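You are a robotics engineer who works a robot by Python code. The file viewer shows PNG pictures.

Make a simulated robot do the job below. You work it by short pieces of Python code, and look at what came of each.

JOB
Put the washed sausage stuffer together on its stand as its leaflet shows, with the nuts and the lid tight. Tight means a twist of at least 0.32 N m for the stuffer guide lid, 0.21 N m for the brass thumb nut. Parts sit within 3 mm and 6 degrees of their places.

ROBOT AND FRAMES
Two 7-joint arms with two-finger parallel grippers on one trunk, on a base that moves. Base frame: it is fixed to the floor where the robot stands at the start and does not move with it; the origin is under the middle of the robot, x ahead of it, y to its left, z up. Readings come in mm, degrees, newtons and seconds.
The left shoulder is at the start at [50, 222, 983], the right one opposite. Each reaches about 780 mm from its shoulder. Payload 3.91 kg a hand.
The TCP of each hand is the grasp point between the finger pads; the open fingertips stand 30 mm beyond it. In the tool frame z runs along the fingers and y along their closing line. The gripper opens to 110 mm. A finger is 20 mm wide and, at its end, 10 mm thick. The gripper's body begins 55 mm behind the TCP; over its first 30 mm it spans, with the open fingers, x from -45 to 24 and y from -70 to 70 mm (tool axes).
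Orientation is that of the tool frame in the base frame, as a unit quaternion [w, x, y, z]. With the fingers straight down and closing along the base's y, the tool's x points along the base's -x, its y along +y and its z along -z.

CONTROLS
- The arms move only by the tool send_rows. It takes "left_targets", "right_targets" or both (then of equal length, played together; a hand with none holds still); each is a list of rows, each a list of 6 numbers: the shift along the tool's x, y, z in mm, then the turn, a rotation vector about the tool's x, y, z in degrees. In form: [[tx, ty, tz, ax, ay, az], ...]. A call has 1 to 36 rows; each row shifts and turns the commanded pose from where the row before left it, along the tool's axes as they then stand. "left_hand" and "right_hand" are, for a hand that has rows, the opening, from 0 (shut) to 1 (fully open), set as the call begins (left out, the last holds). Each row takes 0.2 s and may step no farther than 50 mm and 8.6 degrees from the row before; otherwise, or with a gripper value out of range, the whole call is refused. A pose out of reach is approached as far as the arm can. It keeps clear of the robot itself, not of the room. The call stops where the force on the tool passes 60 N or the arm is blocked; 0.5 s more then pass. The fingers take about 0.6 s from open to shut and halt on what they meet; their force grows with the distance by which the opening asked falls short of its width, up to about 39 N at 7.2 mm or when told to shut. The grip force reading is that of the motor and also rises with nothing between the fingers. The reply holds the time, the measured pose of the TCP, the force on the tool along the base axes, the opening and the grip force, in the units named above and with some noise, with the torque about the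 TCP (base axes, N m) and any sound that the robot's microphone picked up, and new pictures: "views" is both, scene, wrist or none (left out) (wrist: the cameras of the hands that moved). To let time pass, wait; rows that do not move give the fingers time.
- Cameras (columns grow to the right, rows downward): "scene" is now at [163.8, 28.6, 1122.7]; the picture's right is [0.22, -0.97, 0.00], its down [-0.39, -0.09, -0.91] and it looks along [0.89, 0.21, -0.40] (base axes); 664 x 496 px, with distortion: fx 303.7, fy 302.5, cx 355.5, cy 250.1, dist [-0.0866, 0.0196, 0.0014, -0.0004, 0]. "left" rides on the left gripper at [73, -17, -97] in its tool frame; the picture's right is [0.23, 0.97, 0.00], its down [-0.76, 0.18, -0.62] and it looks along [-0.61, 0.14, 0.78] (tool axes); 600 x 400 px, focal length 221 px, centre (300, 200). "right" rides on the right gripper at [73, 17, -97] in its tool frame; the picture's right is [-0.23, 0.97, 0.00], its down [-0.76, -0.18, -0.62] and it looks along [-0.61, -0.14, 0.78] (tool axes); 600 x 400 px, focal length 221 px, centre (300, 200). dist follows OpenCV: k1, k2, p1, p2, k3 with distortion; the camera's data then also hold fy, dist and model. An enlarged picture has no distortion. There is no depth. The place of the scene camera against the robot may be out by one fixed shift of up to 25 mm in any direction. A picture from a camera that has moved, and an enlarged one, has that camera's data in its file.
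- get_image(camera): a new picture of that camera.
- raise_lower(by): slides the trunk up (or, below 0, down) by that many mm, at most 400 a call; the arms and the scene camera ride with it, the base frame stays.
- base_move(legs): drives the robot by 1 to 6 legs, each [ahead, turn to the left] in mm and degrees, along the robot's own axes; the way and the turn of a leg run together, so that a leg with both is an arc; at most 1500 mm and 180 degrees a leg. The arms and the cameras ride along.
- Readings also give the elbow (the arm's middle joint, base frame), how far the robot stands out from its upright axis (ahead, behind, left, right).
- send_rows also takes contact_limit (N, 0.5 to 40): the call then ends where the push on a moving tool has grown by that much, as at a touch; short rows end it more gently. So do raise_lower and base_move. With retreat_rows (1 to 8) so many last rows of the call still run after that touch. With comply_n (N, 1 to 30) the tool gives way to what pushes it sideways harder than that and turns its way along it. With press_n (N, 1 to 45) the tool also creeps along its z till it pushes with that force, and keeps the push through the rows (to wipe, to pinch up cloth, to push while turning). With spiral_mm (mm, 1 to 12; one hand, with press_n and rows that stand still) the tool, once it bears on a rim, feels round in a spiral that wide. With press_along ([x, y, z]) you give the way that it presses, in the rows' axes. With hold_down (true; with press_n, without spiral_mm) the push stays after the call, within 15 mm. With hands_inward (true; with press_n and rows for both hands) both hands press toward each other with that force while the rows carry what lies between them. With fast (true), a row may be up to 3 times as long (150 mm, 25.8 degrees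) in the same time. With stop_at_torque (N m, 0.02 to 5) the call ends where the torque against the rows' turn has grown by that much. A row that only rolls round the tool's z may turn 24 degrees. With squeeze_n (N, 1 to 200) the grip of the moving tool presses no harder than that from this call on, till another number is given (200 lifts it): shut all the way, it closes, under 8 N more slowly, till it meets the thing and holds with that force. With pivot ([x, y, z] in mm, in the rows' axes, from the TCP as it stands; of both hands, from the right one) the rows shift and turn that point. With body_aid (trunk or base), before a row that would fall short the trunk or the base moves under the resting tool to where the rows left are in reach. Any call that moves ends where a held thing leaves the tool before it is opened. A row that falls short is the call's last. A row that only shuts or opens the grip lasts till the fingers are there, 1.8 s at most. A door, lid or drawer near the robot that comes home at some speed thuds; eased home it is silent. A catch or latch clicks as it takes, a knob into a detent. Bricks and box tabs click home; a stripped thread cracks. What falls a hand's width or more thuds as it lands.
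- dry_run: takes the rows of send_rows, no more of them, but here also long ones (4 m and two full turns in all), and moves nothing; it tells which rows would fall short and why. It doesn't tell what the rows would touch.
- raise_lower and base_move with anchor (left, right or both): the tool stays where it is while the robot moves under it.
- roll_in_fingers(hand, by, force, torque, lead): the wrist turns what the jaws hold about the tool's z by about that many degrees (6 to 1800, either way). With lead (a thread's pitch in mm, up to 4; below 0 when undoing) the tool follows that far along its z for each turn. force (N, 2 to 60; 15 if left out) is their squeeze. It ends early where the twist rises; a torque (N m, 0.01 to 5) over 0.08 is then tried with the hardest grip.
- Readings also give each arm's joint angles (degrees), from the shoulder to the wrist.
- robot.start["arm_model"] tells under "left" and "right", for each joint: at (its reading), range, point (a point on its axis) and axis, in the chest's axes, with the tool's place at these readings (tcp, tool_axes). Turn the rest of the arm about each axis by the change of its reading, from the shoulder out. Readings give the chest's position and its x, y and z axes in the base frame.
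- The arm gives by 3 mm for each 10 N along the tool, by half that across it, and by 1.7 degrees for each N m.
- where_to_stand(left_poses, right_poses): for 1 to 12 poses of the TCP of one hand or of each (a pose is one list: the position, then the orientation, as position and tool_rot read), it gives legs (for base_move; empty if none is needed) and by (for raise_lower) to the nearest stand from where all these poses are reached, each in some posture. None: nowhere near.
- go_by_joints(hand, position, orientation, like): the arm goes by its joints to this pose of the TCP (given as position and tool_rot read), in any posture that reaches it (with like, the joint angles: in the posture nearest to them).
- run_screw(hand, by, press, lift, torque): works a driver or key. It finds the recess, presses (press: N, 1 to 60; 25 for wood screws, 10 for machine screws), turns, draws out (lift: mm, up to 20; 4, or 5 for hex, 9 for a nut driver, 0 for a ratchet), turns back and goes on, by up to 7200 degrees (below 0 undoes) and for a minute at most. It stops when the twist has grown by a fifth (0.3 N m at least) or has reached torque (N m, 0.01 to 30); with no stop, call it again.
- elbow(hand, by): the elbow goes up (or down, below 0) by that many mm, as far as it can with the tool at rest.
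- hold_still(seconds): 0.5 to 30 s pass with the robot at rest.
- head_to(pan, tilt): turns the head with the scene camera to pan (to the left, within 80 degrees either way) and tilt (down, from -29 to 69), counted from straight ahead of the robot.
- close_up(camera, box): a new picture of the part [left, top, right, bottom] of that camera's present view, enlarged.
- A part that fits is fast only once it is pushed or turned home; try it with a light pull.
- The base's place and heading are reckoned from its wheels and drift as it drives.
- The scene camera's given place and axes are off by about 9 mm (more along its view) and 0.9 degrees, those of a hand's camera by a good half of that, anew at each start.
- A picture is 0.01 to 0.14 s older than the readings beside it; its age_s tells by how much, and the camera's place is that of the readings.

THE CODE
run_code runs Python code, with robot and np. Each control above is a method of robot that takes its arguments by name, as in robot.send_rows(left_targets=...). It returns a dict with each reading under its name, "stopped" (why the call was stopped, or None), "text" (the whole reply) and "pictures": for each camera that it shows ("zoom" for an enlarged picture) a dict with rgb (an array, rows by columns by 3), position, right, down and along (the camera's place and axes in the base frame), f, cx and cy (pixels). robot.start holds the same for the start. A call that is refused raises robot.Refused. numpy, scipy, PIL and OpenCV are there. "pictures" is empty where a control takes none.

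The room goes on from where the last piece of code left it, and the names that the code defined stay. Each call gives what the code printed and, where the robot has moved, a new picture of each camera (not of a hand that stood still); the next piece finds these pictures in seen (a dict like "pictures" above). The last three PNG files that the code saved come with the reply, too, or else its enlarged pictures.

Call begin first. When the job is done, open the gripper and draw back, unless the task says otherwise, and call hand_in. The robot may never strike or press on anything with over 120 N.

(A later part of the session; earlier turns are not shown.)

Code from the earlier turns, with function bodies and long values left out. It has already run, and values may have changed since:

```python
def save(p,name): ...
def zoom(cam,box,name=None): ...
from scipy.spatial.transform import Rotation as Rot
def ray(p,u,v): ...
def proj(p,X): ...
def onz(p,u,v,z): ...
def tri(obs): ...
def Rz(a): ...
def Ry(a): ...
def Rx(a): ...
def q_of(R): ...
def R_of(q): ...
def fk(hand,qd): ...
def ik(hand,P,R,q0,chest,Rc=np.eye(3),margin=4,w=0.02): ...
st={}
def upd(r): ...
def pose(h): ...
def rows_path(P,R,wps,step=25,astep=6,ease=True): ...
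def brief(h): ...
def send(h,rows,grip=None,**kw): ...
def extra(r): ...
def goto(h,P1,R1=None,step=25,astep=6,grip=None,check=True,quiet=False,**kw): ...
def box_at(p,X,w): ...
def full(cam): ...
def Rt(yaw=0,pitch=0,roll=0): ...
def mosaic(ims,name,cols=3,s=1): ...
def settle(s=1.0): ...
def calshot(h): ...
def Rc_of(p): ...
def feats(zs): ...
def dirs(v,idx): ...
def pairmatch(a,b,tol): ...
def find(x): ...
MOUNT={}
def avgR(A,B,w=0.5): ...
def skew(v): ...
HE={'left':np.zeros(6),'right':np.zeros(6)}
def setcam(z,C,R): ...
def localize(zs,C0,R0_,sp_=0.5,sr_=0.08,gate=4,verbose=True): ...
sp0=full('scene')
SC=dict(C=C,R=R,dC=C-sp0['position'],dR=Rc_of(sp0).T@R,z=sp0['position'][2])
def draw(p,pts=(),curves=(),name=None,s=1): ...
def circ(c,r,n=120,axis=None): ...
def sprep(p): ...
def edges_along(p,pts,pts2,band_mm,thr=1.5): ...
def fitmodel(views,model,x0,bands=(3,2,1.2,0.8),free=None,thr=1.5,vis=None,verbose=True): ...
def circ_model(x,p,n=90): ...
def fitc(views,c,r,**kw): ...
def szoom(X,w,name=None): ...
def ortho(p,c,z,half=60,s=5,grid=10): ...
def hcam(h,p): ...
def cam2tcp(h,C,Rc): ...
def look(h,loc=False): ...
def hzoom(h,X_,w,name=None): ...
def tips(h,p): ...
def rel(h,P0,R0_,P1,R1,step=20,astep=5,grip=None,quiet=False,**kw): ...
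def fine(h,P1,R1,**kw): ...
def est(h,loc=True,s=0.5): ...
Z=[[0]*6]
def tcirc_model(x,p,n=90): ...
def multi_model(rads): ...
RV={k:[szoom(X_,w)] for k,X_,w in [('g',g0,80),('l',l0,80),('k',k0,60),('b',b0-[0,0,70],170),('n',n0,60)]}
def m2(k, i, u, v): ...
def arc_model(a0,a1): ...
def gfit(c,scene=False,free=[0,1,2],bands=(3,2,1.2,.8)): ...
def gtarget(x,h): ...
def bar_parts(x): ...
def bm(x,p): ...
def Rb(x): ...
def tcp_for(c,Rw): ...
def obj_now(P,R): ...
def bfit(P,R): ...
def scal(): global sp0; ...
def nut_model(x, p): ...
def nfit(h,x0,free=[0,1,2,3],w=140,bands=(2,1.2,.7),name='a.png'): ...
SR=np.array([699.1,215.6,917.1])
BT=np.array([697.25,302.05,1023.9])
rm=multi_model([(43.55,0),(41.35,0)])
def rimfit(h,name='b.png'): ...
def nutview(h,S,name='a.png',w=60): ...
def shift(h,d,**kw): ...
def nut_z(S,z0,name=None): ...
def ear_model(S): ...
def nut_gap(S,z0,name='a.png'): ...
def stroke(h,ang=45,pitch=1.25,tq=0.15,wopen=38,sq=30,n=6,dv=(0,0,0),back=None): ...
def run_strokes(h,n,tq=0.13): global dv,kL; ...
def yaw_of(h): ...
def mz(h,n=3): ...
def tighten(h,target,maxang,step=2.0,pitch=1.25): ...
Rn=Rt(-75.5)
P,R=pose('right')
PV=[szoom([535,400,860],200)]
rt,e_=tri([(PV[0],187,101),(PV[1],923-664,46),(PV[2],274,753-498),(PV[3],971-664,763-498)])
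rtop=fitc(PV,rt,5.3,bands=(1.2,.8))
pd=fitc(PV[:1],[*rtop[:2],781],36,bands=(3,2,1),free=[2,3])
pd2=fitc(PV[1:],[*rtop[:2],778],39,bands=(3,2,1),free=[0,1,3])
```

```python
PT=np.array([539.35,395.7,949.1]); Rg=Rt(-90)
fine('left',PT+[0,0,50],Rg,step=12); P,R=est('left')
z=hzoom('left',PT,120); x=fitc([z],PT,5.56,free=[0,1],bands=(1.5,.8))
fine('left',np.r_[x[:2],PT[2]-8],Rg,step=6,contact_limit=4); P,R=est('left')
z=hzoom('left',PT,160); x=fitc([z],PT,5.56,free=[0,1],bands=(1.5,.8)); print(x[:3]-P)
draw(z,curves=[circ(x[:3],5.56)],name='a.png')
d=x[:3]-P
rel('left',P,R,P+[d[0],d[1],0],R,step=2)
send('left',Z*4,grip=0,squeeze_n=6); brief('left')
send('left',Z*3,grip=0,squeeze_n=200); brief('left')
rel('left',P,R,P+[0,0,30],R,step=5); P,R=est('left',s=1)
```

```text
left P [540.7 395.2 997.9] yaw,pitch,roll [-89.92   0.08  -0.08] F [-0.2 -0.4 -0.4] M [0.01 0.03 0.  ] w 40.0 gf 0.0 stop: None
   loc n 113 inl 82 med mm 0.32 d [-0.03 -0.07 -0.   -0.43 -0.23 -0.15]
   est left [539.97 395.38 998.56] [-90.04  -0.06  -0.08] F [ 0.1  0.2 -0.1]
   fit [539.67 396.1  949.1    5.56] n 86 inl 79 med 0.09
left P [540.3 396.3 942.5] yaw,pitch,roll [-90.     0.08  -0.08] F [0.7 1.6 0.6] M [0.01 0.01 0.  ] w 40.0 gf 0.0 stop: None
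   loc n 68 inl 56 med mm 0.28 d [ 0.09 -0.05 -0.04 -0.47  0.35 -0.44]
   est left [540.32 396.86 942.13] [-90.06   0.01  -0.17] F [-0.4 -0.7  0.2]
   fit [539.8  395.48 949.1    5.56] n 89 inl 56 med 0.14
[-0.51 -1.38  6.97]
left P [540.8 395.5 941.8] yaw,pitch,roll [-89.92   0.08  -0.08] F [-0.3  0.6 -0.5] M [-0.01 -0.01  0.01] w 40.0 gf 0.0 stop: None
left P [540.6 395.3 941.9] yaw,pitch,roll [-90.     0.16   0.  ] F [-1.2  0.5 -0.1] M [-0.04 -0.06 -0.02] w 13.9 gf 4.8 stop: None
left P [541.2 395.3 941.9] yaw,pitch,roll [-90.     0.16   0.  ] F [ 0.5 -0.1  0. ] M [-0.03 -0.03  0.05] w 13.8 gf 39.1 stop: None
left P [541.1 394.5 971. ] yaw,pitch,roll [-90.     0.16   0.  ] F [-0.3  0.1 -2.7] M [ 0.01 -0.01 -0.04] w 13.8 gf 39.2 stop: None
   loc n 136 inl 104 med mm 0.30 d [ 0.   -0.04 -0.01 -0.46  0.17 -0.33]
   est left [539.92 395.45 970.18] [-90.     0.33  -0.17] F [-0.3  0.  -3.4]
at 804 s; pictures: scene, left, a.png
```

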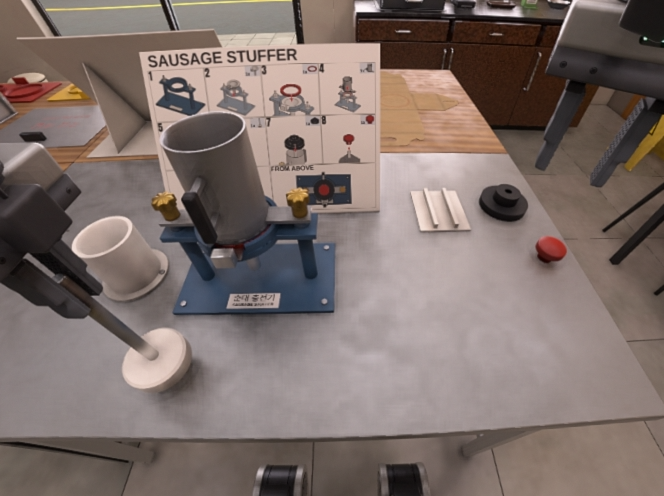

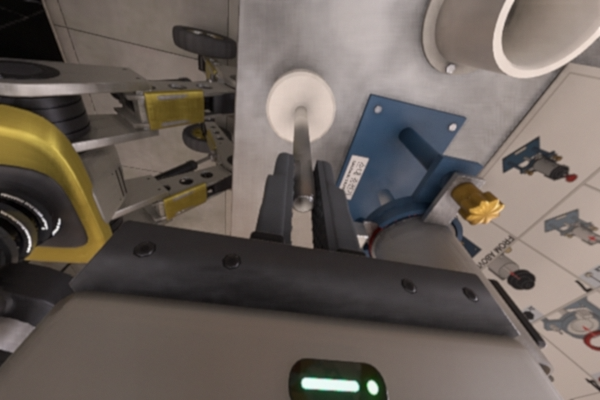

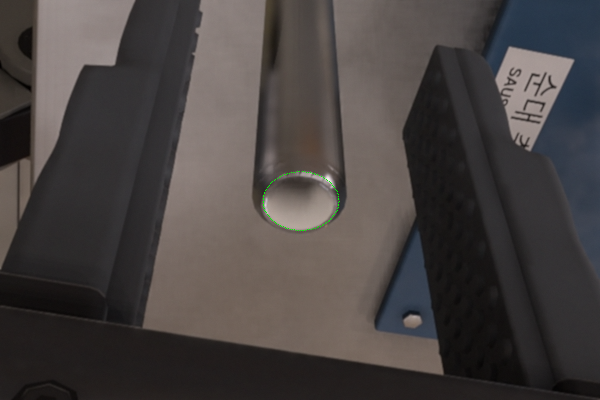

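```python
r=upd(robot.raise_lower(by=120)); brief('left'); print(st['trunk travel left (down, up)'])
g0=np.array(sp0['position']); g1=np.array(full('scene')['position']); SC['C']=SC['C']+(g1-g0); 
goto('left',[560,400,1235],Rg,step=18)
goto('left',[BT[0],BT[1],1235],Rg,step=15); P,R=est('left'); print(st['left_joint angles'])
scal()
z=hzoom('left',[*BT[:2],1060],200,'a.png'); z2=szoom([*BT[:2],1060],160,'b.png')
```

```text
left P [ 540.3  396.4 1091.2] yaw,pitch,roll [-90.     0.24  -0.08] F [ 0.4 -0.5 -2.1] M [-0.01 -0.01  0.01] w 13.8 gf 38.7 stop: None
[-445.0, 37.0]
   >> left joints allow a turn about the tool's z of: [150.0, -220.0]
left P [ 560.1  399.1 1233.8] yaw,pitch,roll [-90.     0.24   0.08] F [ 0.1  0.2 -2.8] M [-0.03  0.02  0.03] w 13.8 gf 39.0 stop: None
DRY: left hand would fall short: row 13, 14 (row 13: joint 2 at its end (1 is at the shoulder); short by 11.0 mm and 0.0 degrees; another posture of the arm reaches the last pose; with body_aid the robot looks for a place from which the rows are in reach)
Traceback (most recent call last):
  File "code72", line 5, in <module>
    goto('left',[BT[0],BT[1],1235],Rg,step=15); P,R=est('left'); print(st['left_joint angles'])
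    ~~~~^^^^^^^^^^^^^^^^^^^^^^^^^^^^^^^^^^^^^^
  File "code12", line 10, in goto
    print('DRY:',d['text']); raise RuntimeError('dry run')
                             ^^^^^^^^^^^^^^^^^^^^^^^^^^^^^
RuntimeError: dry run
at 809 s; pictures: scene, right, left
```

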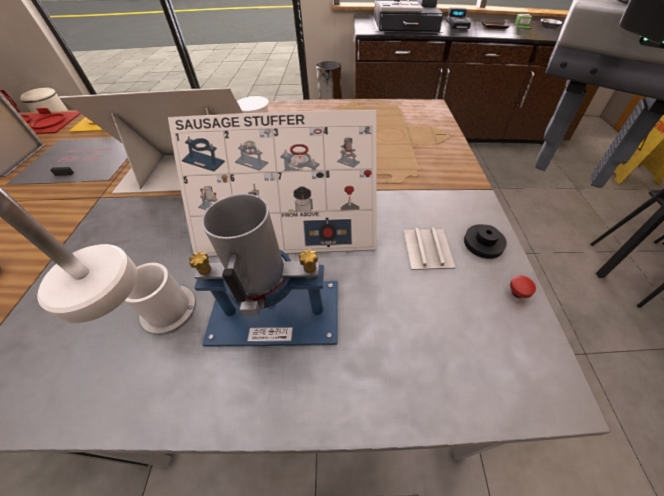

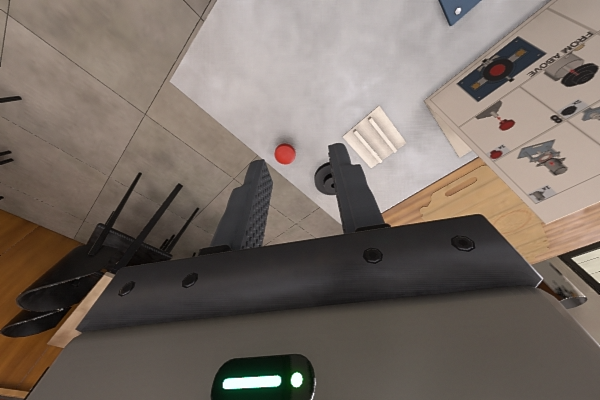

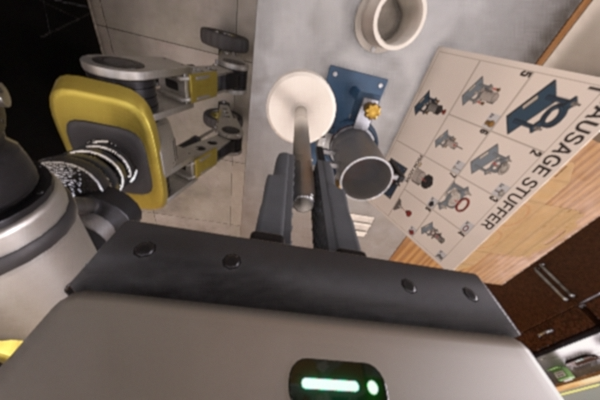

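```python
print(st['left_joint angles'],st['left_elbow'])
r=upd(robot.elbow(hand='left',by=-70)); print(st['left_joint angles'],st['left_elbow']); extra(r); brief('left')
P,R=pose('left')
print(robot.dry_run(left_targets=rows_path(P,R,[([BT[0],BT[1],1226],Rg),([BT[0],BT[1],1070],Rg)],20))['text'])
```

```text
[-31.1, 123.1, 69.0, 118.0, 130.5, -102.1, -30.7] [408.0, 627.4, 1349.9]
[-58.3, 122.0, 101.6, 117.8, 125.0, -114.2, -20.9] [451.2, 633.1, 1296.3]
left P [ 560.4  399.2 1233.5] yaw,pitch,roll [-90.     0.16   0.16] F [-0.3  0.4 -3.1] M [0.   0.01 0.03] w 13.8 gf 39.5 stop: None
left hand would fall short: row 10, 11 (row 10: joint 2 at its end (1 is at the shoulder); short by 6.0 mm and 0.0 degrees; another posture of the arm reaches the last pose; with body_aid the robot looks for a place from which the rows are in reach)
at 810 s; pictures: scene
```

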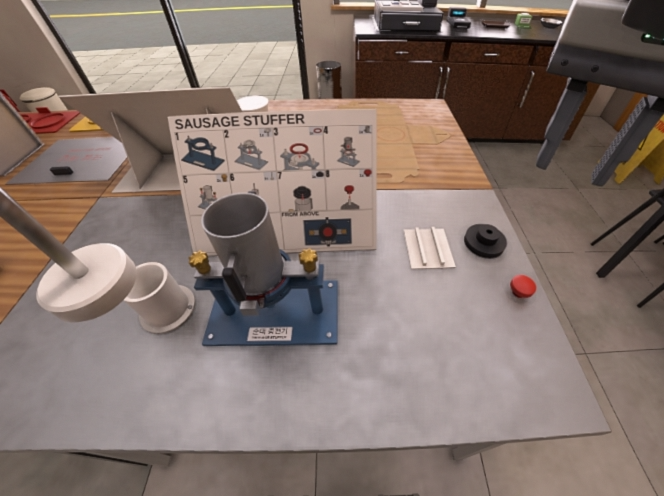

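```python
r=upd(robot.elbow(hand='left',by=40))
r=upd(robot.raise_lower(by=30)); brief('left'); print(st['trunk travel left (down, up)'])
goto('left',[590,380,1225],Rg,step=15)
P,R=pose('left')
print(robot.dry_run(left_targets=rows_path(P,R,[([BT[0]+3,BT[1]-3,1221],Rg),([BT[0],BT[1],1070],Rg)],20))['text'])
g1=np.array(full('scene')['position']); SC['C']=g1+[2.8,-22,5.2]; scal()
P,R=est('left')
z=hzoom('left',P-[0,0,160],160); z2=szoom(P-[0,0,160],160)
xd=fitc([z,z2],P-[0,0,157],36.1,bands=(3,2,1,.7)); print(xd[:3]-P)
mosaic([draw(p,curves=[circ(xd[:3],xd[3]),circ(xd[:3]-[0,0,3],39.3),circ(xd[:3]-[0,0,22],39.3)]) for p in (z,z2)],'a.png',2)
```

```text
left P [ 560.9  400.  1263.1] yaw,pitch,roll [-90.     0.41   0.24] F [ 0.6 -0.4 -1.8] M [ 0.01  0.   -0.02] w 13.8 gf 39.2 stop: None
[-475.0, 7.0]
   >> left joints allow a turn about the tool's z of: [150.0, -220.0]
left P [ 589.6  380.2 1227.6] yaw,pitch,roll [-89.92  -0.16   0.32] F [ 0.2 -0.7 -2.8] M [ 0.02  0.04 -0.03] w 13.8 gf 38.6 stop: None
left hand would fall short: row 9 (row 9: joint 2 at its end (1 is at the shoulder); short by 7.0 mm and 0.0 degrees; another posture of the arm reaches the last pose; with body_aid the robot looks for a place from which the rows are in reach)
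   loc n 233 inl 201 med mm 0.24 d [-0.01  0.    0.   -0.11  0.06  0.12]
   scene at [ 401.99  147.46 1325.42] given [ 399.3  169.4 1320.1]
   loc n 258 inl 212 med mm 0.34 d [ 0.01 -0.09  0.02 -0.58  0.28  0.46]
   est left [ 588.72  380.11 1227.61] [-89.97  -0.23   0.18] F [ 1.1  0.3 -2.9]
   fit [ 589.69  379.53 1070.71   35.99] n 161 inl 151 med 0.08
[   0.96   -0.58 -156.9 ]
at 814 s; pictures: scene, right, left, a.png
```

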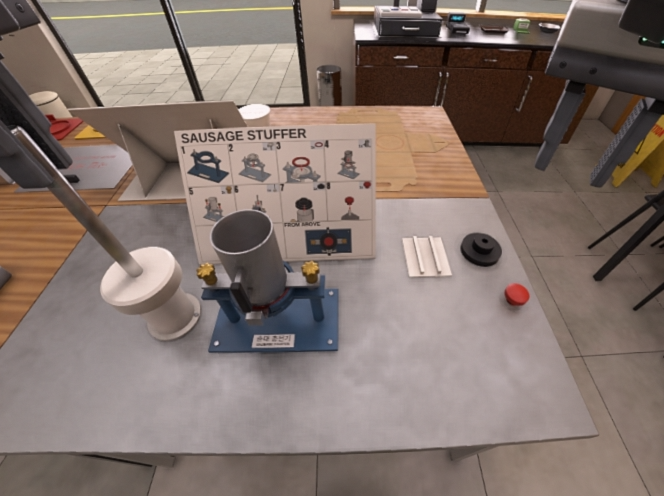

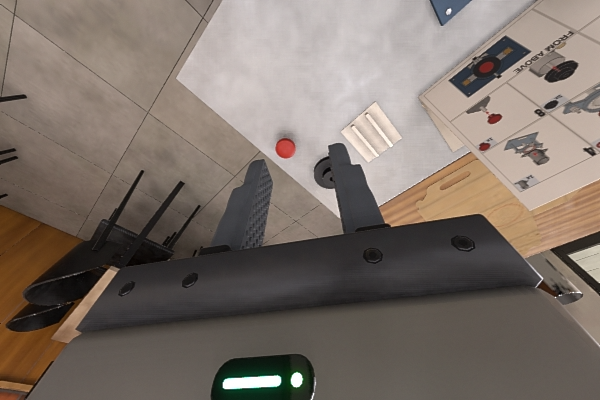

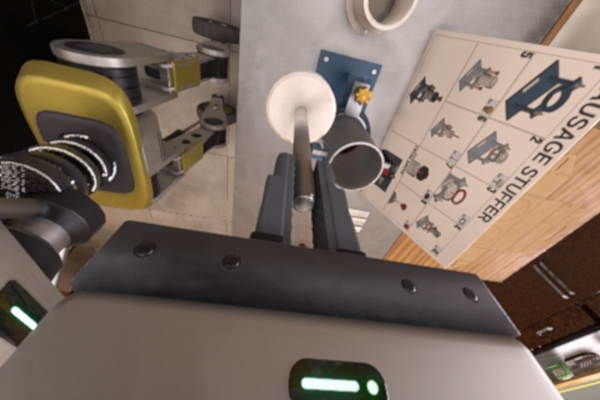

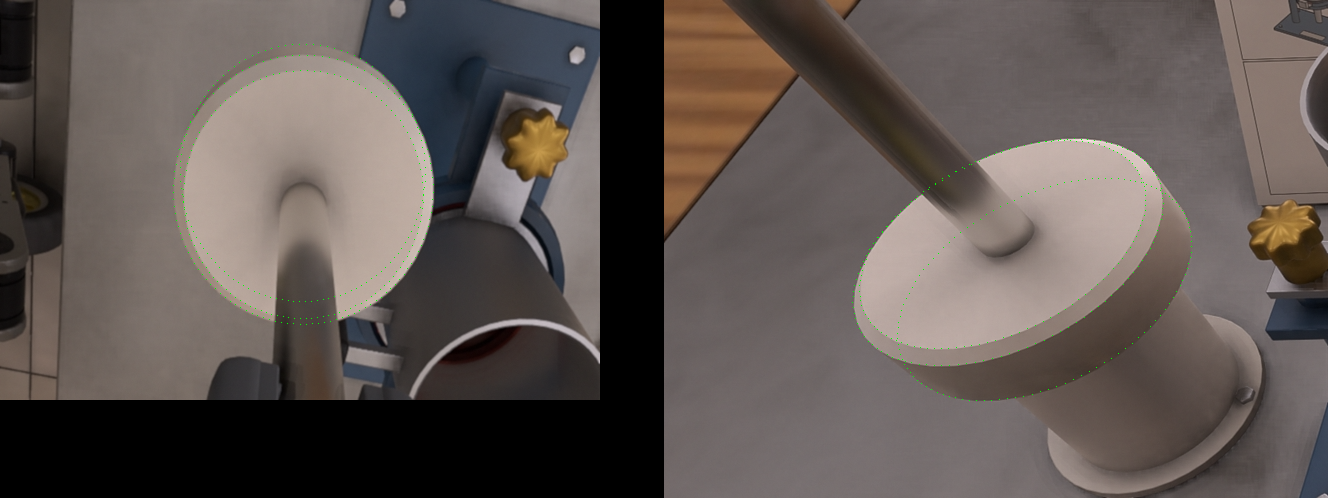

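```python
chest=np.array(st['chest position']); q=st['left_joint angles']; print(q,chest)
for tz in(1225,1215,1190,1150,1080):
    for mg in(0.5,3):
        qq,e_=ik('left',[697.3,302,tz],Rg,q,chest,margin=mg); print(tz,mg,qq,round(e_,1))
P,R=pose('left')
for stp in(20,10,6):
    print(stp,robot.dry_run(left_targets=rows_path(P,R,[([BT[0],BT[1],1219],Rg)],stp))['text'])
```

```text
[-43.0, 125.5, 73.6, 117.8, 123.8, -97.5, -28.4] [ 258.3  169.9 1232.5]
1225 0.5 [ -64.76  146.5    89.91   91.81  111.82 -102.52  -29.23] 3.3
1225 3 [ -63.    144.     87.71   94.49  113.   -100.17  -29.59] 14.5
1215 0.5 [ -65.5   146.5    89.21   92.49  111.23 -101.47  -28.98] 1.3
1215 3 [-63.   144.    86.07  95.2  112.88 -98.57 -29.57] 12.7
1190 0.5 [-60.58 146.5   78.29  94.84 114.6  -93.09 -30.52] 0.0
1190 3 [-63.   144.    81.93  97.01 112.47 -94.4  -29.49] 9.3
1150 0.5 [-60.1  146.5   70.91  98.23 114.17 -85.25 -30.47] 0.0
1150 3 [-63.   144.    75.17  99.9  111.49 -87.31 -29.32] 7.5
1080 0.5 [-65.5  146.5   65.5  101.76 108.23 -76.28 -28.33] 0.7
1080 3 [-63.   144.    63.27 104.67 108.83 -74.07 -28.84] 14.5
20 every row is in reach
10 every row is in reach
6 every row is in reach
at 814 s; pictures: scene
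```

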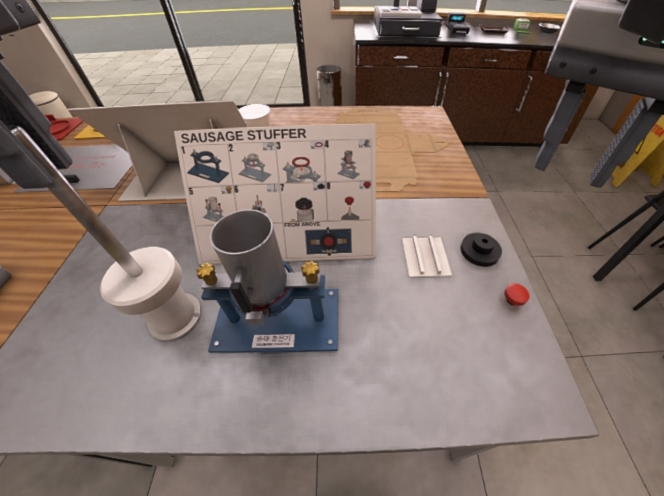

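```python
scal(); gA=(np.array(sp0['position']),Rc_of(sp0)); tA=(SC['C'].copy(),SC['R'].copy())
r=upd(robot.base_move(legs=[[35,0]],contact_limit=15)); print(r['stopped'],st['robot x, y, heading']); extra(r); settle(1)
p=full('scene'); gB=(np.array(p['position']),Rc_of(p))
Cp=tA[0]+gB[0]-gA[0]; Rp_=gB[1]@gA[1].T@tA[1]; SC['C'],SC['R']=Cp.copy(),Rp_.copy(); scal()
print('odo err',SC['C']-Cp,np.degrees(Rot.from_matrix(SC['R']@Rp_.T).as_rotvec()))
p=look('left'); zs=[zoom('left',box_at(p,X_,240)) for X_ in([830,290,860],[650,300,770],[900,300,980])]
C,R,n=localize(zs,p['position'],Rc_of(p),3,0.3,8); print(C-p['position'],np.degrees(Rot.from_matrix(R@Rc_of(p).T).as_rotvec()))
P,R=pose('left')
print(robot.dry_run(left_targets=rows_path(P,R,[([BT[0]+8,BT[1]-8,1225],Rg),([BT[0]+8,BT[1]-8,1070],Rg)],20))['text'])
save(zs[0],'a.png')
```

```text
loc n 236 inl 207 med mm 0.25 d [ 0.02 -0.   -0.   -0.19 -0.04 -0.1 ]
   scene at [ 401.8   147.43 1325.32] given [ 399.2  169.4 1320.1]
None [293.0, 167.6, -0.0]
   loc n 247 inl 214 med mm 0.21 d [-0.03  0.01  0.04  0.95 -0.39  0.22]
   scene at [ 436.84  147.34 1325.54] given [ 433.3  169.7 1320.1]
odo err [ 0.95 -0.39  0.22] [ 0.02  0.03 -0.04]
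   loc n 254 inl 191 med mm 0.35 d [-0.01 -0.05  0.03  0.46 -0.69 -0.27]
[ 0.46 -0.69 -0.27] [-0.01  0.01 -0.06]
every row is in reach
at 817 s; pictures: scene, right, left, a.png
```

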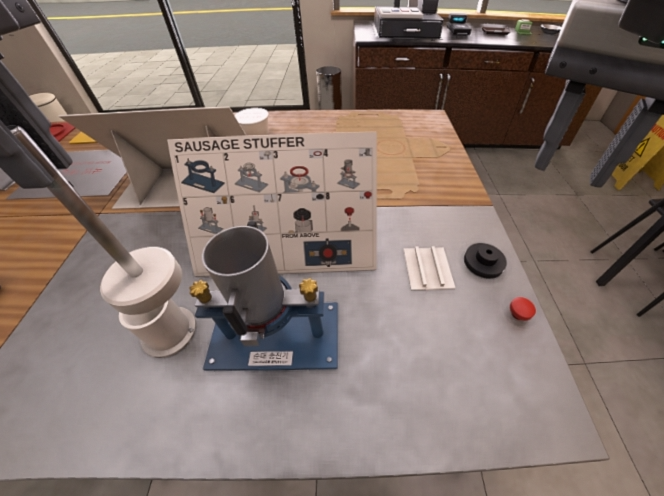

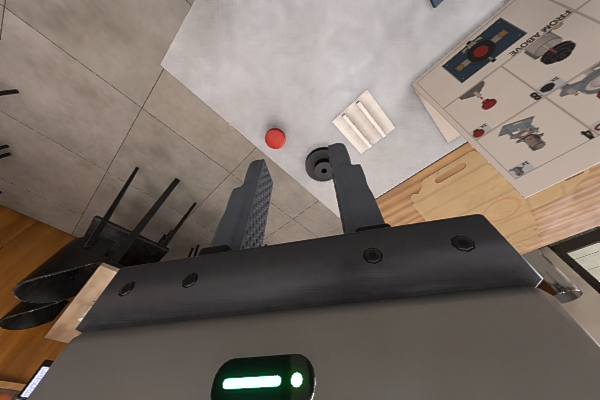

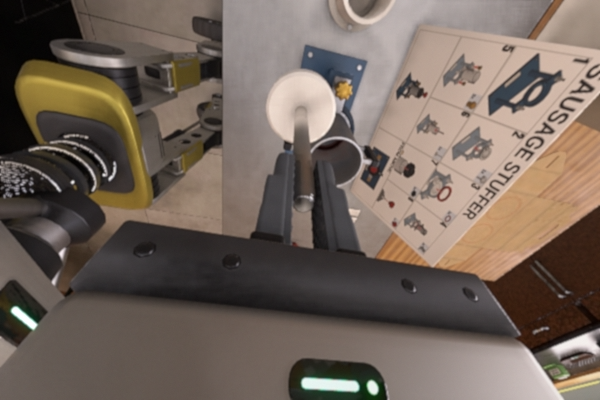

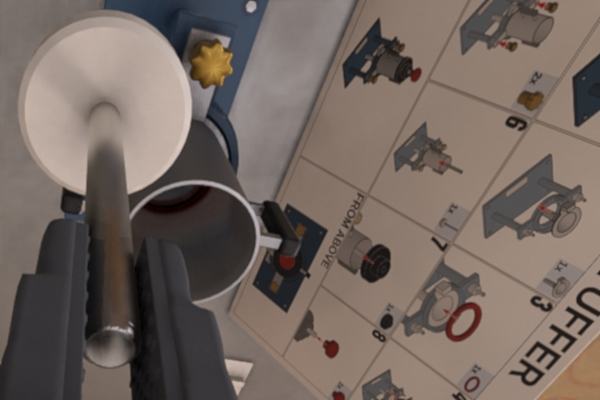

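```python
ODO=np.array([0.9,-0.5,0])
def hcam(h,p):
    t,Rm=MOUNT[h]; P,R=pose(h); he=HE[h]
    Cm=(np.array(p['position'])+P+R@t)/2+ODO; Rmm=avgR(Rc_of(p),R@Rm,0.35)
    return Cm+Rmm@he[3:],Rmm@Rot.from_rotvec(he[:3]).as_matrix()
P,R=est('left'); fine('left',[BT[0],BT[1],1222],Rg,step=12); P,R=est('left'); print(st['left_joint angles'])
def dfit(P):
    scal()
    z=hzoom('left',P-[0,0,170],160); z2=szoom(P-[0,0,170],130)
    xd=fitc([z,z2],P-[0,0,157],36.0,free=[0,1,2],bands=(2,1,.7))
    xr=fitmodel([z2],rm,[*BT,0,0],free=[0,1],bands=(1.2,.8))
    print('disc-barrel',xd[:3]-BT,'rim',xr[:3]-BT,'disc-tcp',xd[:3]-P)
    mosaic([draw(p,curves=[circ(xd[:3],xd[3]),circ(xd[:3]-[0,0,22],39.3),circ(BT,41.35),circ(BT,43.55)]) for p in (z,z2)],'a.png',2)
    return xd
xd=dfit(P)
```

```text
loc n 256 inl 196 med mm 0.33 d [ 0.04 -0.08  0.06 -0.14 -0.16 -0.1 ]
   est left [ 623.48  380.32 1227.67] [-89.97  -0.24   0.19] F [ 0.7 -0.1 -2.7]
left P [ 696.2  302.5 1221.9] yaw,pitch,roll [-89.84  -0.32   0.32] F [ 0.1  0.  -2. ] M [ 0.   -0.01 -0.02] w 13.8 gf 39.2 stop: None
   loc n 229 inl 167 med mm 0.39 d [ 0.01 -0.08  0.03 -0.34  0.04  0.5 ]
   est left [ 696.21  301.6  1222.11] [-89.99  -0.23   0.17] F [-0.6 -0.7 -2.7]
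[-50.4, 145.3, 73.5, 100.1, 122.5, -91.7, -29.0]
   loc n 223 inl 203 med mm 0.19 d [ 0.03  0.02 -0.01 -0.23  0.2  -0.51]
   scene at [ 436.61  147.54 1325.03] given [ 433.4  169.6 1319.8]
   fit [ 697.14  301.03 1065.23   36.  ] n 157 inl 147 med 0.09
   fit [ 697.49  302.25 1023.9     0.      0.  ] n 125 inl 110 med 0.08
disc-barrel [-0.11 -1.02 41.33] rim [0.24 0.2  0.  ] disc-tcp [   0.93   -0.58 -156.87]
at 820 s; pictures: scene, left, a.png
```

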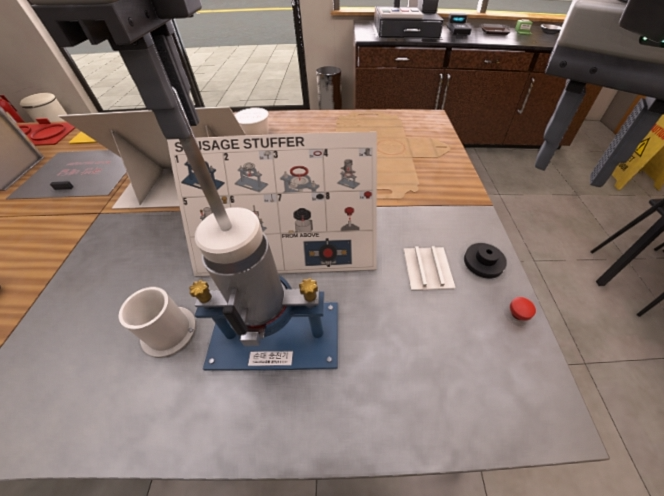

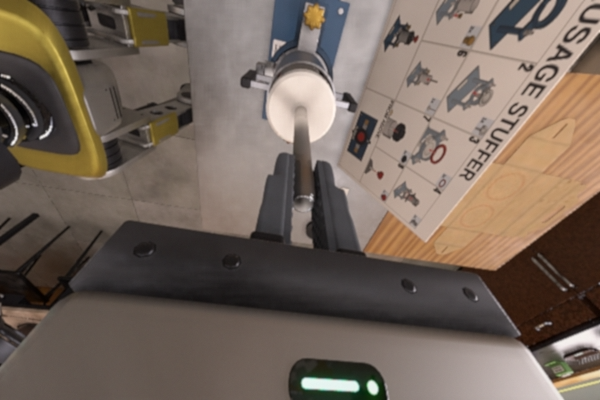

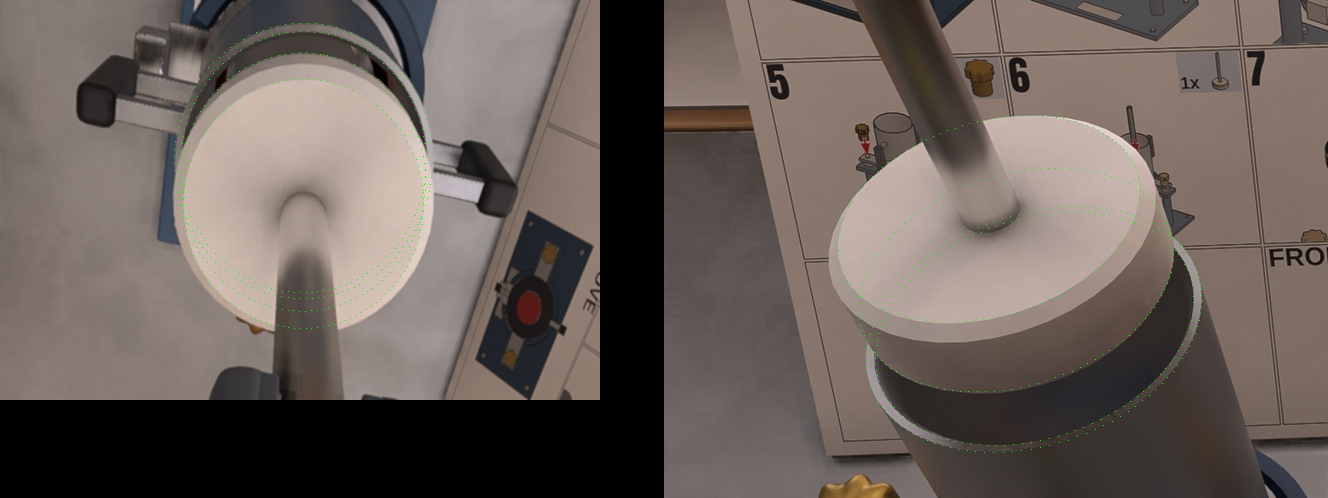

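```python
d=xd[:3]-BT
rel('left',P,R,P+[-d[0]+0.1,-d[1]+0.1,-13],R,step=4,contact_limit=3); P,R=est('left'); xd=dfit(P)
d=xd[:3]-BT
if np.linalg.norm(d[:2])>0.6: rel('left',P,R,P+[-d[0],-d[1],0],R,step=2)
r=rel('left',P,R,P+[0,0,-25],R,step=2,contact_limit=4); P,R=est('left'); xd=dfit(P)
```

```text
left P [ 697.5  304.1 1210.2] yaw,pitch,roll [-89.84  -0.16   0.32] F [ 0.2  0.5 -1.9] M [-0.02 -0.01 -0.01] w 13.8 gf 38.8 stop: None
   loc n 237 inl 184 med mm 0.38 d [ 0.   -0.1   0.05 -0.37 -0.14  0.15]
   est left [ 697.52  303.07 1209.47] [-89.96  -0.23   0.2 ] F [ 1.1  0.  -2.8]
   loc n 226 inl 210 med mm 0.20 d [-0.    0.    0.    0.01  0.02 -0.01]
   scene at [ 436.63  147.55 1325.02] given [ 433.4  169.6 1319.8]
   fit [ 698.54  302.52 1052.79   36.  ] n 160 inl 151 med 0.08
   fit [ 697.53  302.25 1023.9     0.      0.  ] n 118 inl 108 med 0.08
disc-barrel [ 1.29  0.47 28.89] rim [0.28 0.2  0.  ] disc-tcp [   1.02   -0.54 -156.68]
left P [ 696.3  302.5 1210.4] yaw,pitch,roll [-89.84  -0.32   0.32] F [-0.6  0.8 -2.5] M [ 0.   -0.02 -0.03] w 13.8 gf 39.4 stop: None
left P [ 695.8  303.  1184.3] yaw,pitch,roll [-89.92  -0.16   0.32] F [-0.3  0.  -2.6] M [ 0.01 -0.03 -0.02] w 13.8 gf 39.2 stop: None
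   loc n 232 inl 174 med mm 0.37 d [-0.01 -0.04 -0.04 -0.31  0.24 -0.16]
   est left [ 695.94  302.4  1184.66] [-89.97  -0.21   0.15] F [-1.2 -0.5 -2.9]
   loc n 223 inl 205 med mm 0.20 d [-0.04 -0.01 -0.01  0.34 -0.1   0.24]
   scene at [ 436.97  147.46 1325.26] given [ 433.4  169.6 1319.8]
   fit [ 696.82  301.86 1027.72   36.  ] n 152 inl 142 med 0.10
   fit [ 697.75  302.27 1023.9     0.      0.  ] n 168 inl 168 med 0.08
disc-barrel [-0.43 -0.19  3.82] rim [0.5  0.22 0.  ] disc-tcp [   0.88   -0.54 -156.94]
at 827 s; pictures: scene, left, a.png
```

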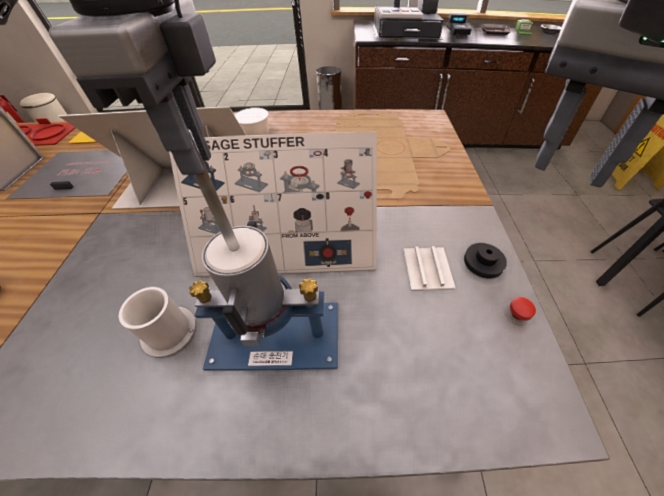

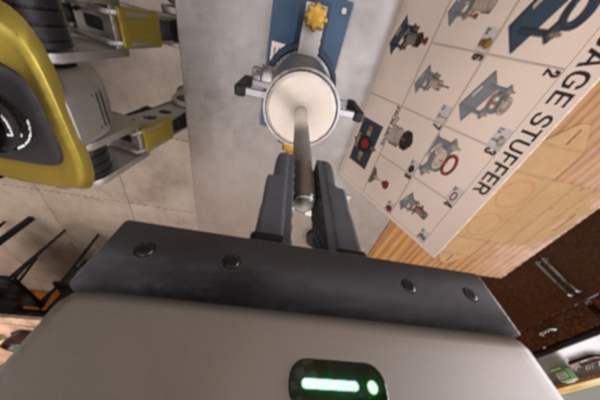

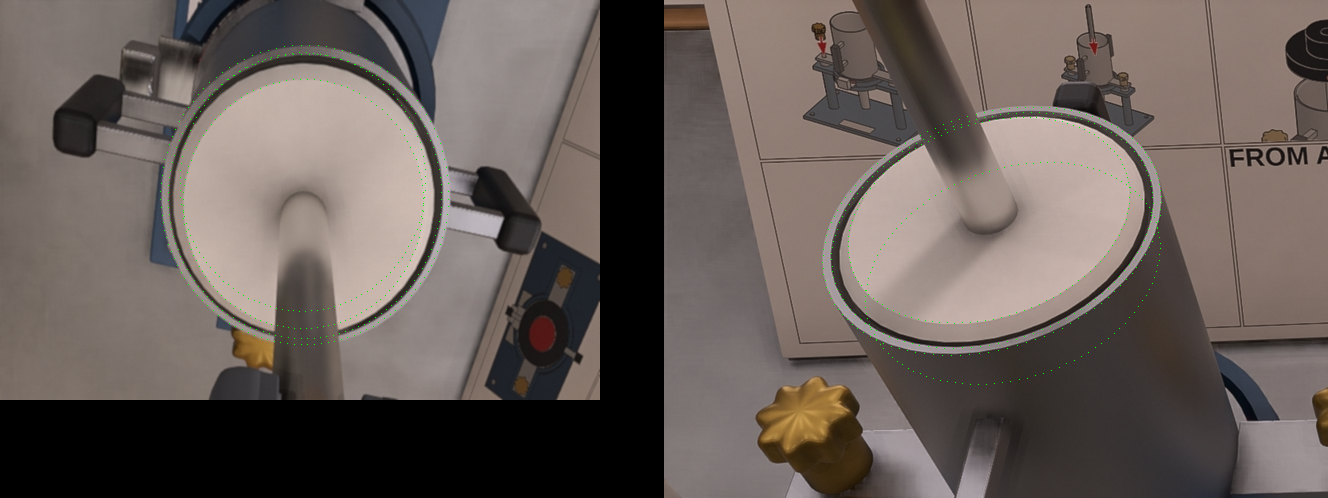

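```python
r=rel('left',P,R,P+[0.6,0.2,-98],R,step=5,contact_limit=5); P,R=est('left'); print(st['left_joint angles'])
z=hzoom('left',P-[0,0,160],160); xd=fitc([z],P+[0.9,-0.55,-156.9],36.0,free=[0,1],bands=(1.5,1,.7)); d=xd[:3]-BT; print(d)
draw(z,curves=[circ(xd[:3],36),circ(BT,41.35)],name='a.png')
```

```text
left P [ 696.1  302.9 1086.8] yaw,pitch,roll [-89.84  -0.16   0.16] F [ 0.8 -0.4 -2.5] M [-0.03 -0.18 -0.02] w 13.8 gf 39.4 stop: None
   loc n 147 inl 120 med mm 0.24 d [-0.04 -0.04 -0.04 -0.47  0.06  0.65]
   est left [ 695.93  302.73 1086.21] [-89.96  -0.21   0.11] F [ 1.5  0.  -2.7]
[-62.1, 143.8, 64.3, 110.4, 108.5, -74.8, -23.4]
   fit [696.92 302.06 929.31  36.  ] n 47 inl 47 med 0.05
[ -0.33   0.01 -94.59]
at 832 s; pictures: scene, left, a.png
```

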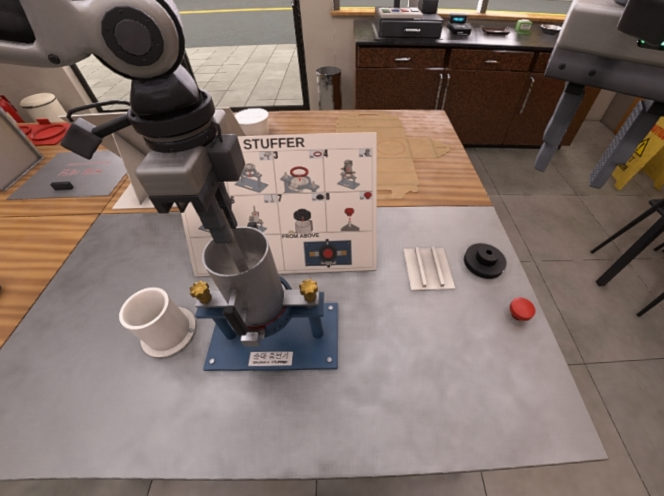

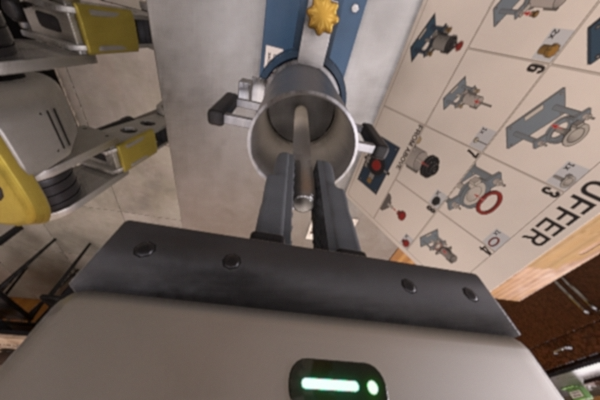

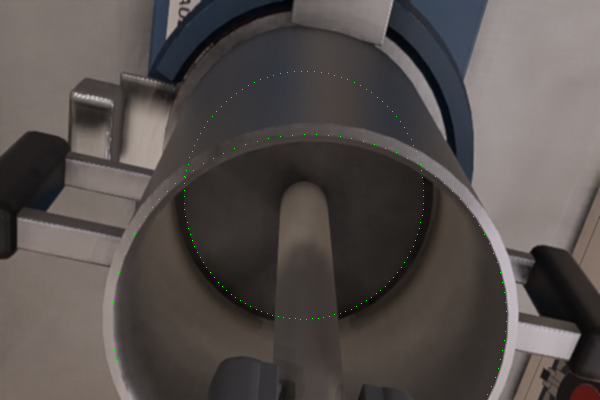

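```python
shift('left',[0.7,0,0]); brief('left')
r=rel('left',P,R,P+[0,0,-15],R,step=1,contact_limit=5); P,R=est('left'); brief('left'); print('rod top z',P[2]+7.2)
```

```text
left P [ 697.1  302.2 1086.6] yaw,pitch,roll [-90.   0.   0.] F [ 0.8 -0.1 -2.3] M [ 0.04 -0.09 -0.01] w 13.8 gf 39.0 stop: None
   >> stopped in row 16 (left hand): the force on the tool changed by as much as was asked; the commanded pose now lies on the row's line, as far along as the tool got
left P [ 697.4  302.2 1076.8] yaw,pitch,roll [-90.    -0.08  -0.08] F [-0.7  0.2 -1. ] M [ 0.04 -0.01 -0.04] w 13.8 gf 38.6 stop: stopped in row 16 (left hand): the force on the tool changed by as much as was asked; the commanded pose now lies on the row's line, as far along as the tool got
   loc n 159 inl 135 med mm 0.21 d [ 0.08 -0.07 -0.09 -0.68  0.59  0.11]
   est left [ 696.83  302.08 1076.19] [-89.93  -0.09  -0.23] F [-0.2  0.2 -2.5]
left P [ 697.4  302.2 1076.8] yaw,pitch,roll [-90.    -0.16  -0.16] F [-0.2  0.2 -2.5] M [ 0.   -0.03 -0.02] w 13.8 gf 39.0 stop: None
rod top z 1083.3887719669044
at 837 s; pictures: scene, left, 1331_zoom.png, 1332_zoom.png
```

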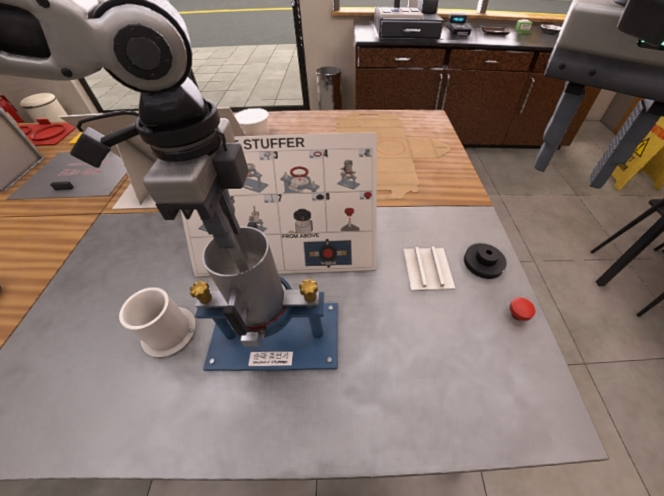

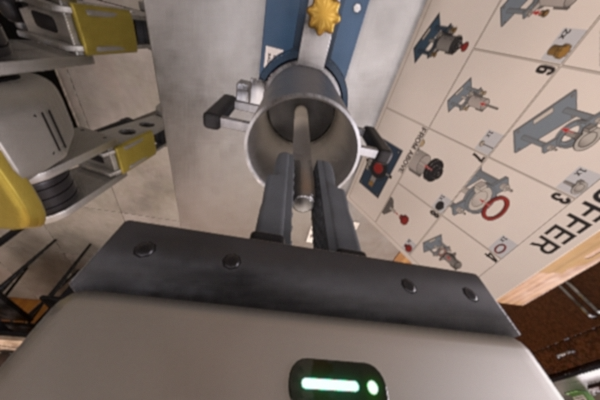

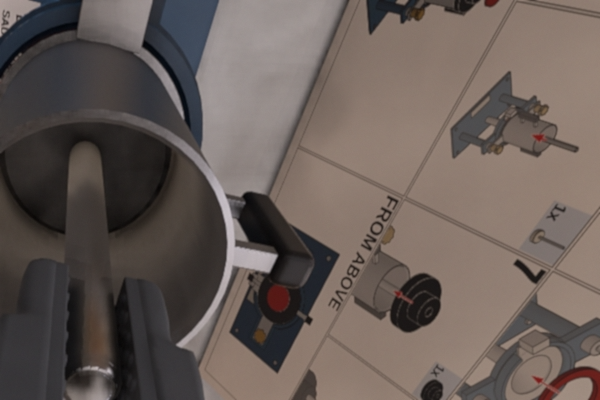

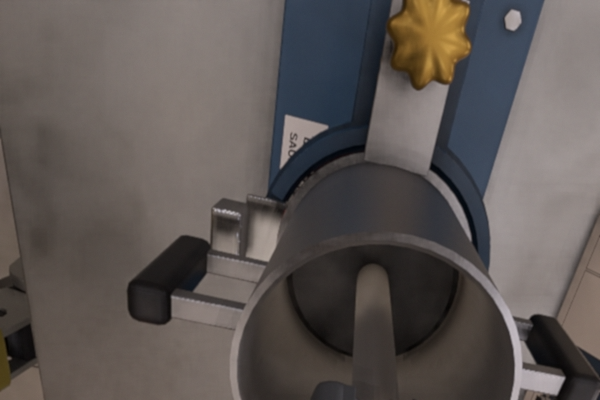

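```python
shift('left',[0,0,-0.8]); brief('left')
send('left',Z*4,grip=40/110); brief('left')
rel('left',P,R,P+[0,0,60],R,step=8,contact_limit=4); P,R=est('left'); scal()
RODV=[hzoom('left',[*BT[:2],1083],100),szoom([*BT[:2],1083],70)]
goto('left',[640,400,1170],Rt(-45)); est('left'); RODV.append(hzoom('left',[*BT[:2],1083],100))
ROD=fitc(RODV,[*BT[:2],1083],5.56,free=[0,1,2],bands=(2,1.2,.7))
mosaic([draw(p,curves=[circ(ROD[:3],5.56,60)]) for p in RODV],'a.png',3,0.8)
goto('left',[600,560,1200],Rt(0))
```

```text
left P [ 697.4  302.1 1076.8] yaw,pitch,roll [-90.    -0.16  -0.16] F [ 1.4 -0.6 -0.5] M [ 0.02 -0.02 -0.02] w 13.8 gf 38.6 stop: None
left P [ 696.5  303.5 1073.4] yaw,pitch,roll [-90.    -0.16  -0.16] F [ 0.5  0.3 -0.2] M [-0.03  0.02  0.04] w 40.4 gf 0.1 stop: None
left P [ 695.6  302.9 1135.3] yaw,pitch,roll [-90.    -0.08  -0.08] F [-0.4 -0.2  0. ] M [-0.01 -0.01 -0.04] w 40.4 gf 0.0 stop: None
   loc n 212 inl 161 med mm 0.30 d [ 0.03 -0.05 -0.   -0.19 -0.12 -0.31]
   est left [ 696.21  302.17 1134.6 ] [-89.96  -0.07  -0.18] F [-0.4  0.  -0.2]
   loc n 215 inl 199 med mm 0.18 d [ 0.06  0.03  0.01 -0.56  0.28  1.24]
   scene at [ 436.41  147.74 1326.5 ] given [ 433.2  169.6 1321.4]
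   >> left joints allow a turn about the tool's z of: [190.0, -180.0]
left P [ 640.2  399.9 1169.9] yaw,pitch,roll [-44.92  -0.36   0.03] F [-0.6  0.3  0.1] M [ 0.01 -0.01  0.  ] w 40.4 gf 0.1 stop: None
   loc n 165 inl 126 med mm 0.27 d [-0.03 -0.07  0.04 -0.14 -0.21  0.23]
   est left [ 640.5   398.69 1170.6 ] [-45.03  -0.28   0.06] F [ 0.2 -0.5  0.3]
   fit [ 696.86  301.9  1083.65    5.56] n 207 inl 167 med 0.16
   >> left joints allow a turn about the tool's z of: [200.0, -140.0]
left P [ 599.5  559.4 1199.8] yaw,pitch,roll [0. 0. 0.] F [ 0.5  0.5 -0.4] M [-0.01  0.04 -0.01] w 40.4 gf 0.2 stop: None
at 848 s; pictures: scene, left, a.png
```

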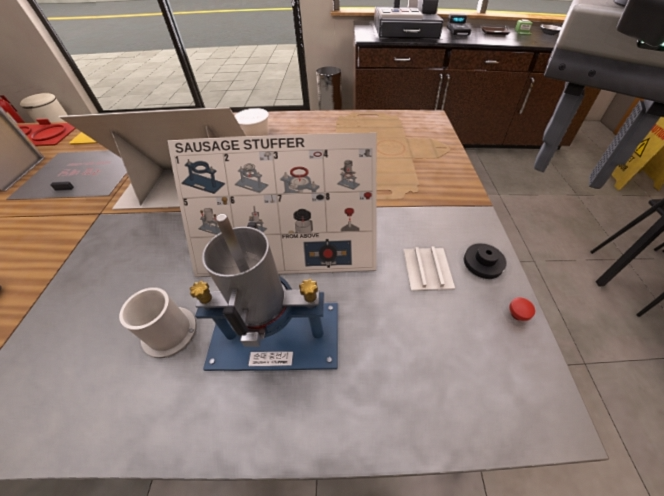

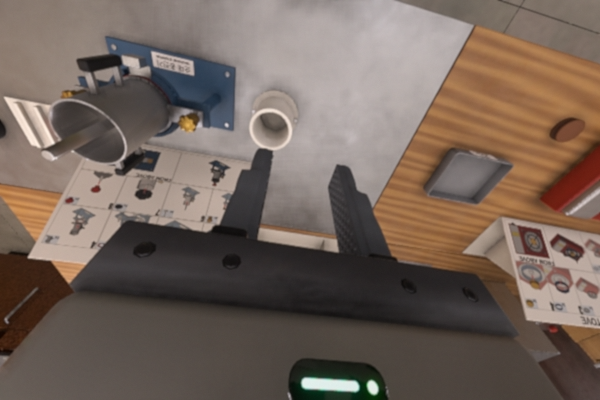

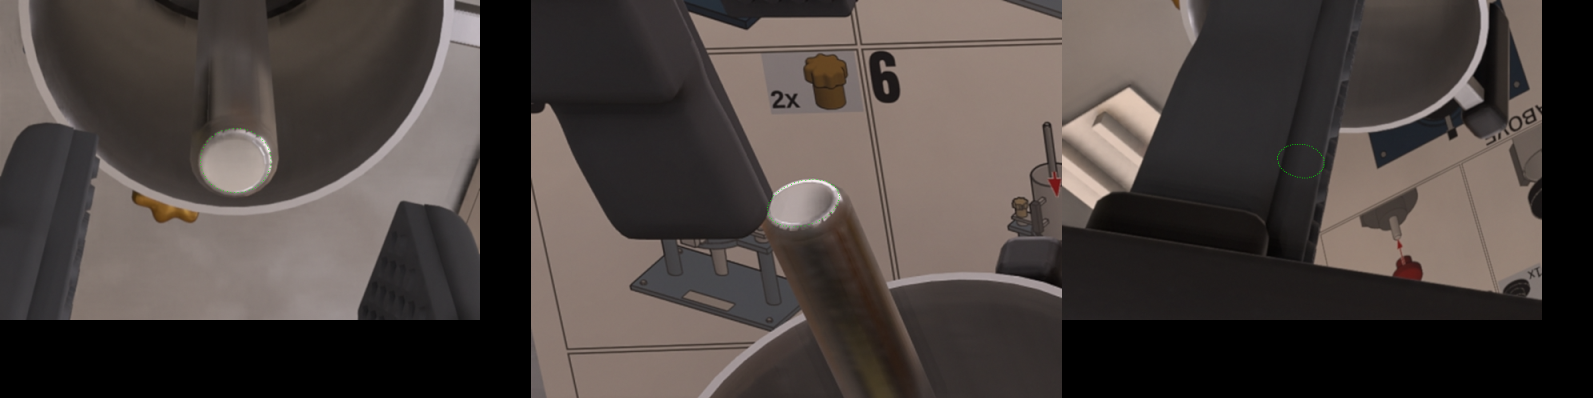

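```python
r=upd(robot.raise_lower(by=-140)); print(st['chest position'],r['stopped'])
def scal2():
    global sp0
    g1=np.array(full('scene')['position']); SC['C']=g1+[3.4,-22,5.2]; scal()
scal2()
LV=RV['l'][:3]
lh=fitc(LV,[879,-169.6,801.2],25,bands=(3,2,1,.7)); lhole=fitc(LV,lh[:3],8,bands=(2,1,.7))
ld=fitc(LV,[*lh[:2],778],47,bands=(4,2,1,.7))
lb=fitmodel(LV,arc_model(120,220),[*lh[:2],761,ld[3]],free=[2],bands=(2,1))
mosaic([draw(p,curves=[circ(x[:3],x[3],80) for x in(lh,lhole,ld,lb)]) for p in LV],'a.png',2)
P,R=pose('right')
print(robot.dry_run(right_targets=rows_path(P,R,[([879,-170,950],Rt(-30)),([879,-170,808],Rt(-30))],20))['text'])
```

```text
[292.6, 169.9, 1094.3] None
   loc n 211 inl 175 med mm 0.23 d [ 0.01 -0.04  0.02 -0.17 -0.28 -0.43]
   scene at [ 436.33  147.32 1185.87] given [ 433.1  169.6 1181.1]
   fit [ 879.89 -170.02  799.9    24.95] n 254 inl 207 med 0.10
   fit [ 879.9  -170.05  799.92    7.67] n 270 inl 218 med 0.11
   fit [ 880.01 -170.13  777.71   48.35] n 233 inl 182 med 0.12
   fit [ 879.89 -170.02  760.99   48.35] n 120 inl 100 med 0.11
every row is in reach
at 850 s; pictures: scene, right, left, a.png
```

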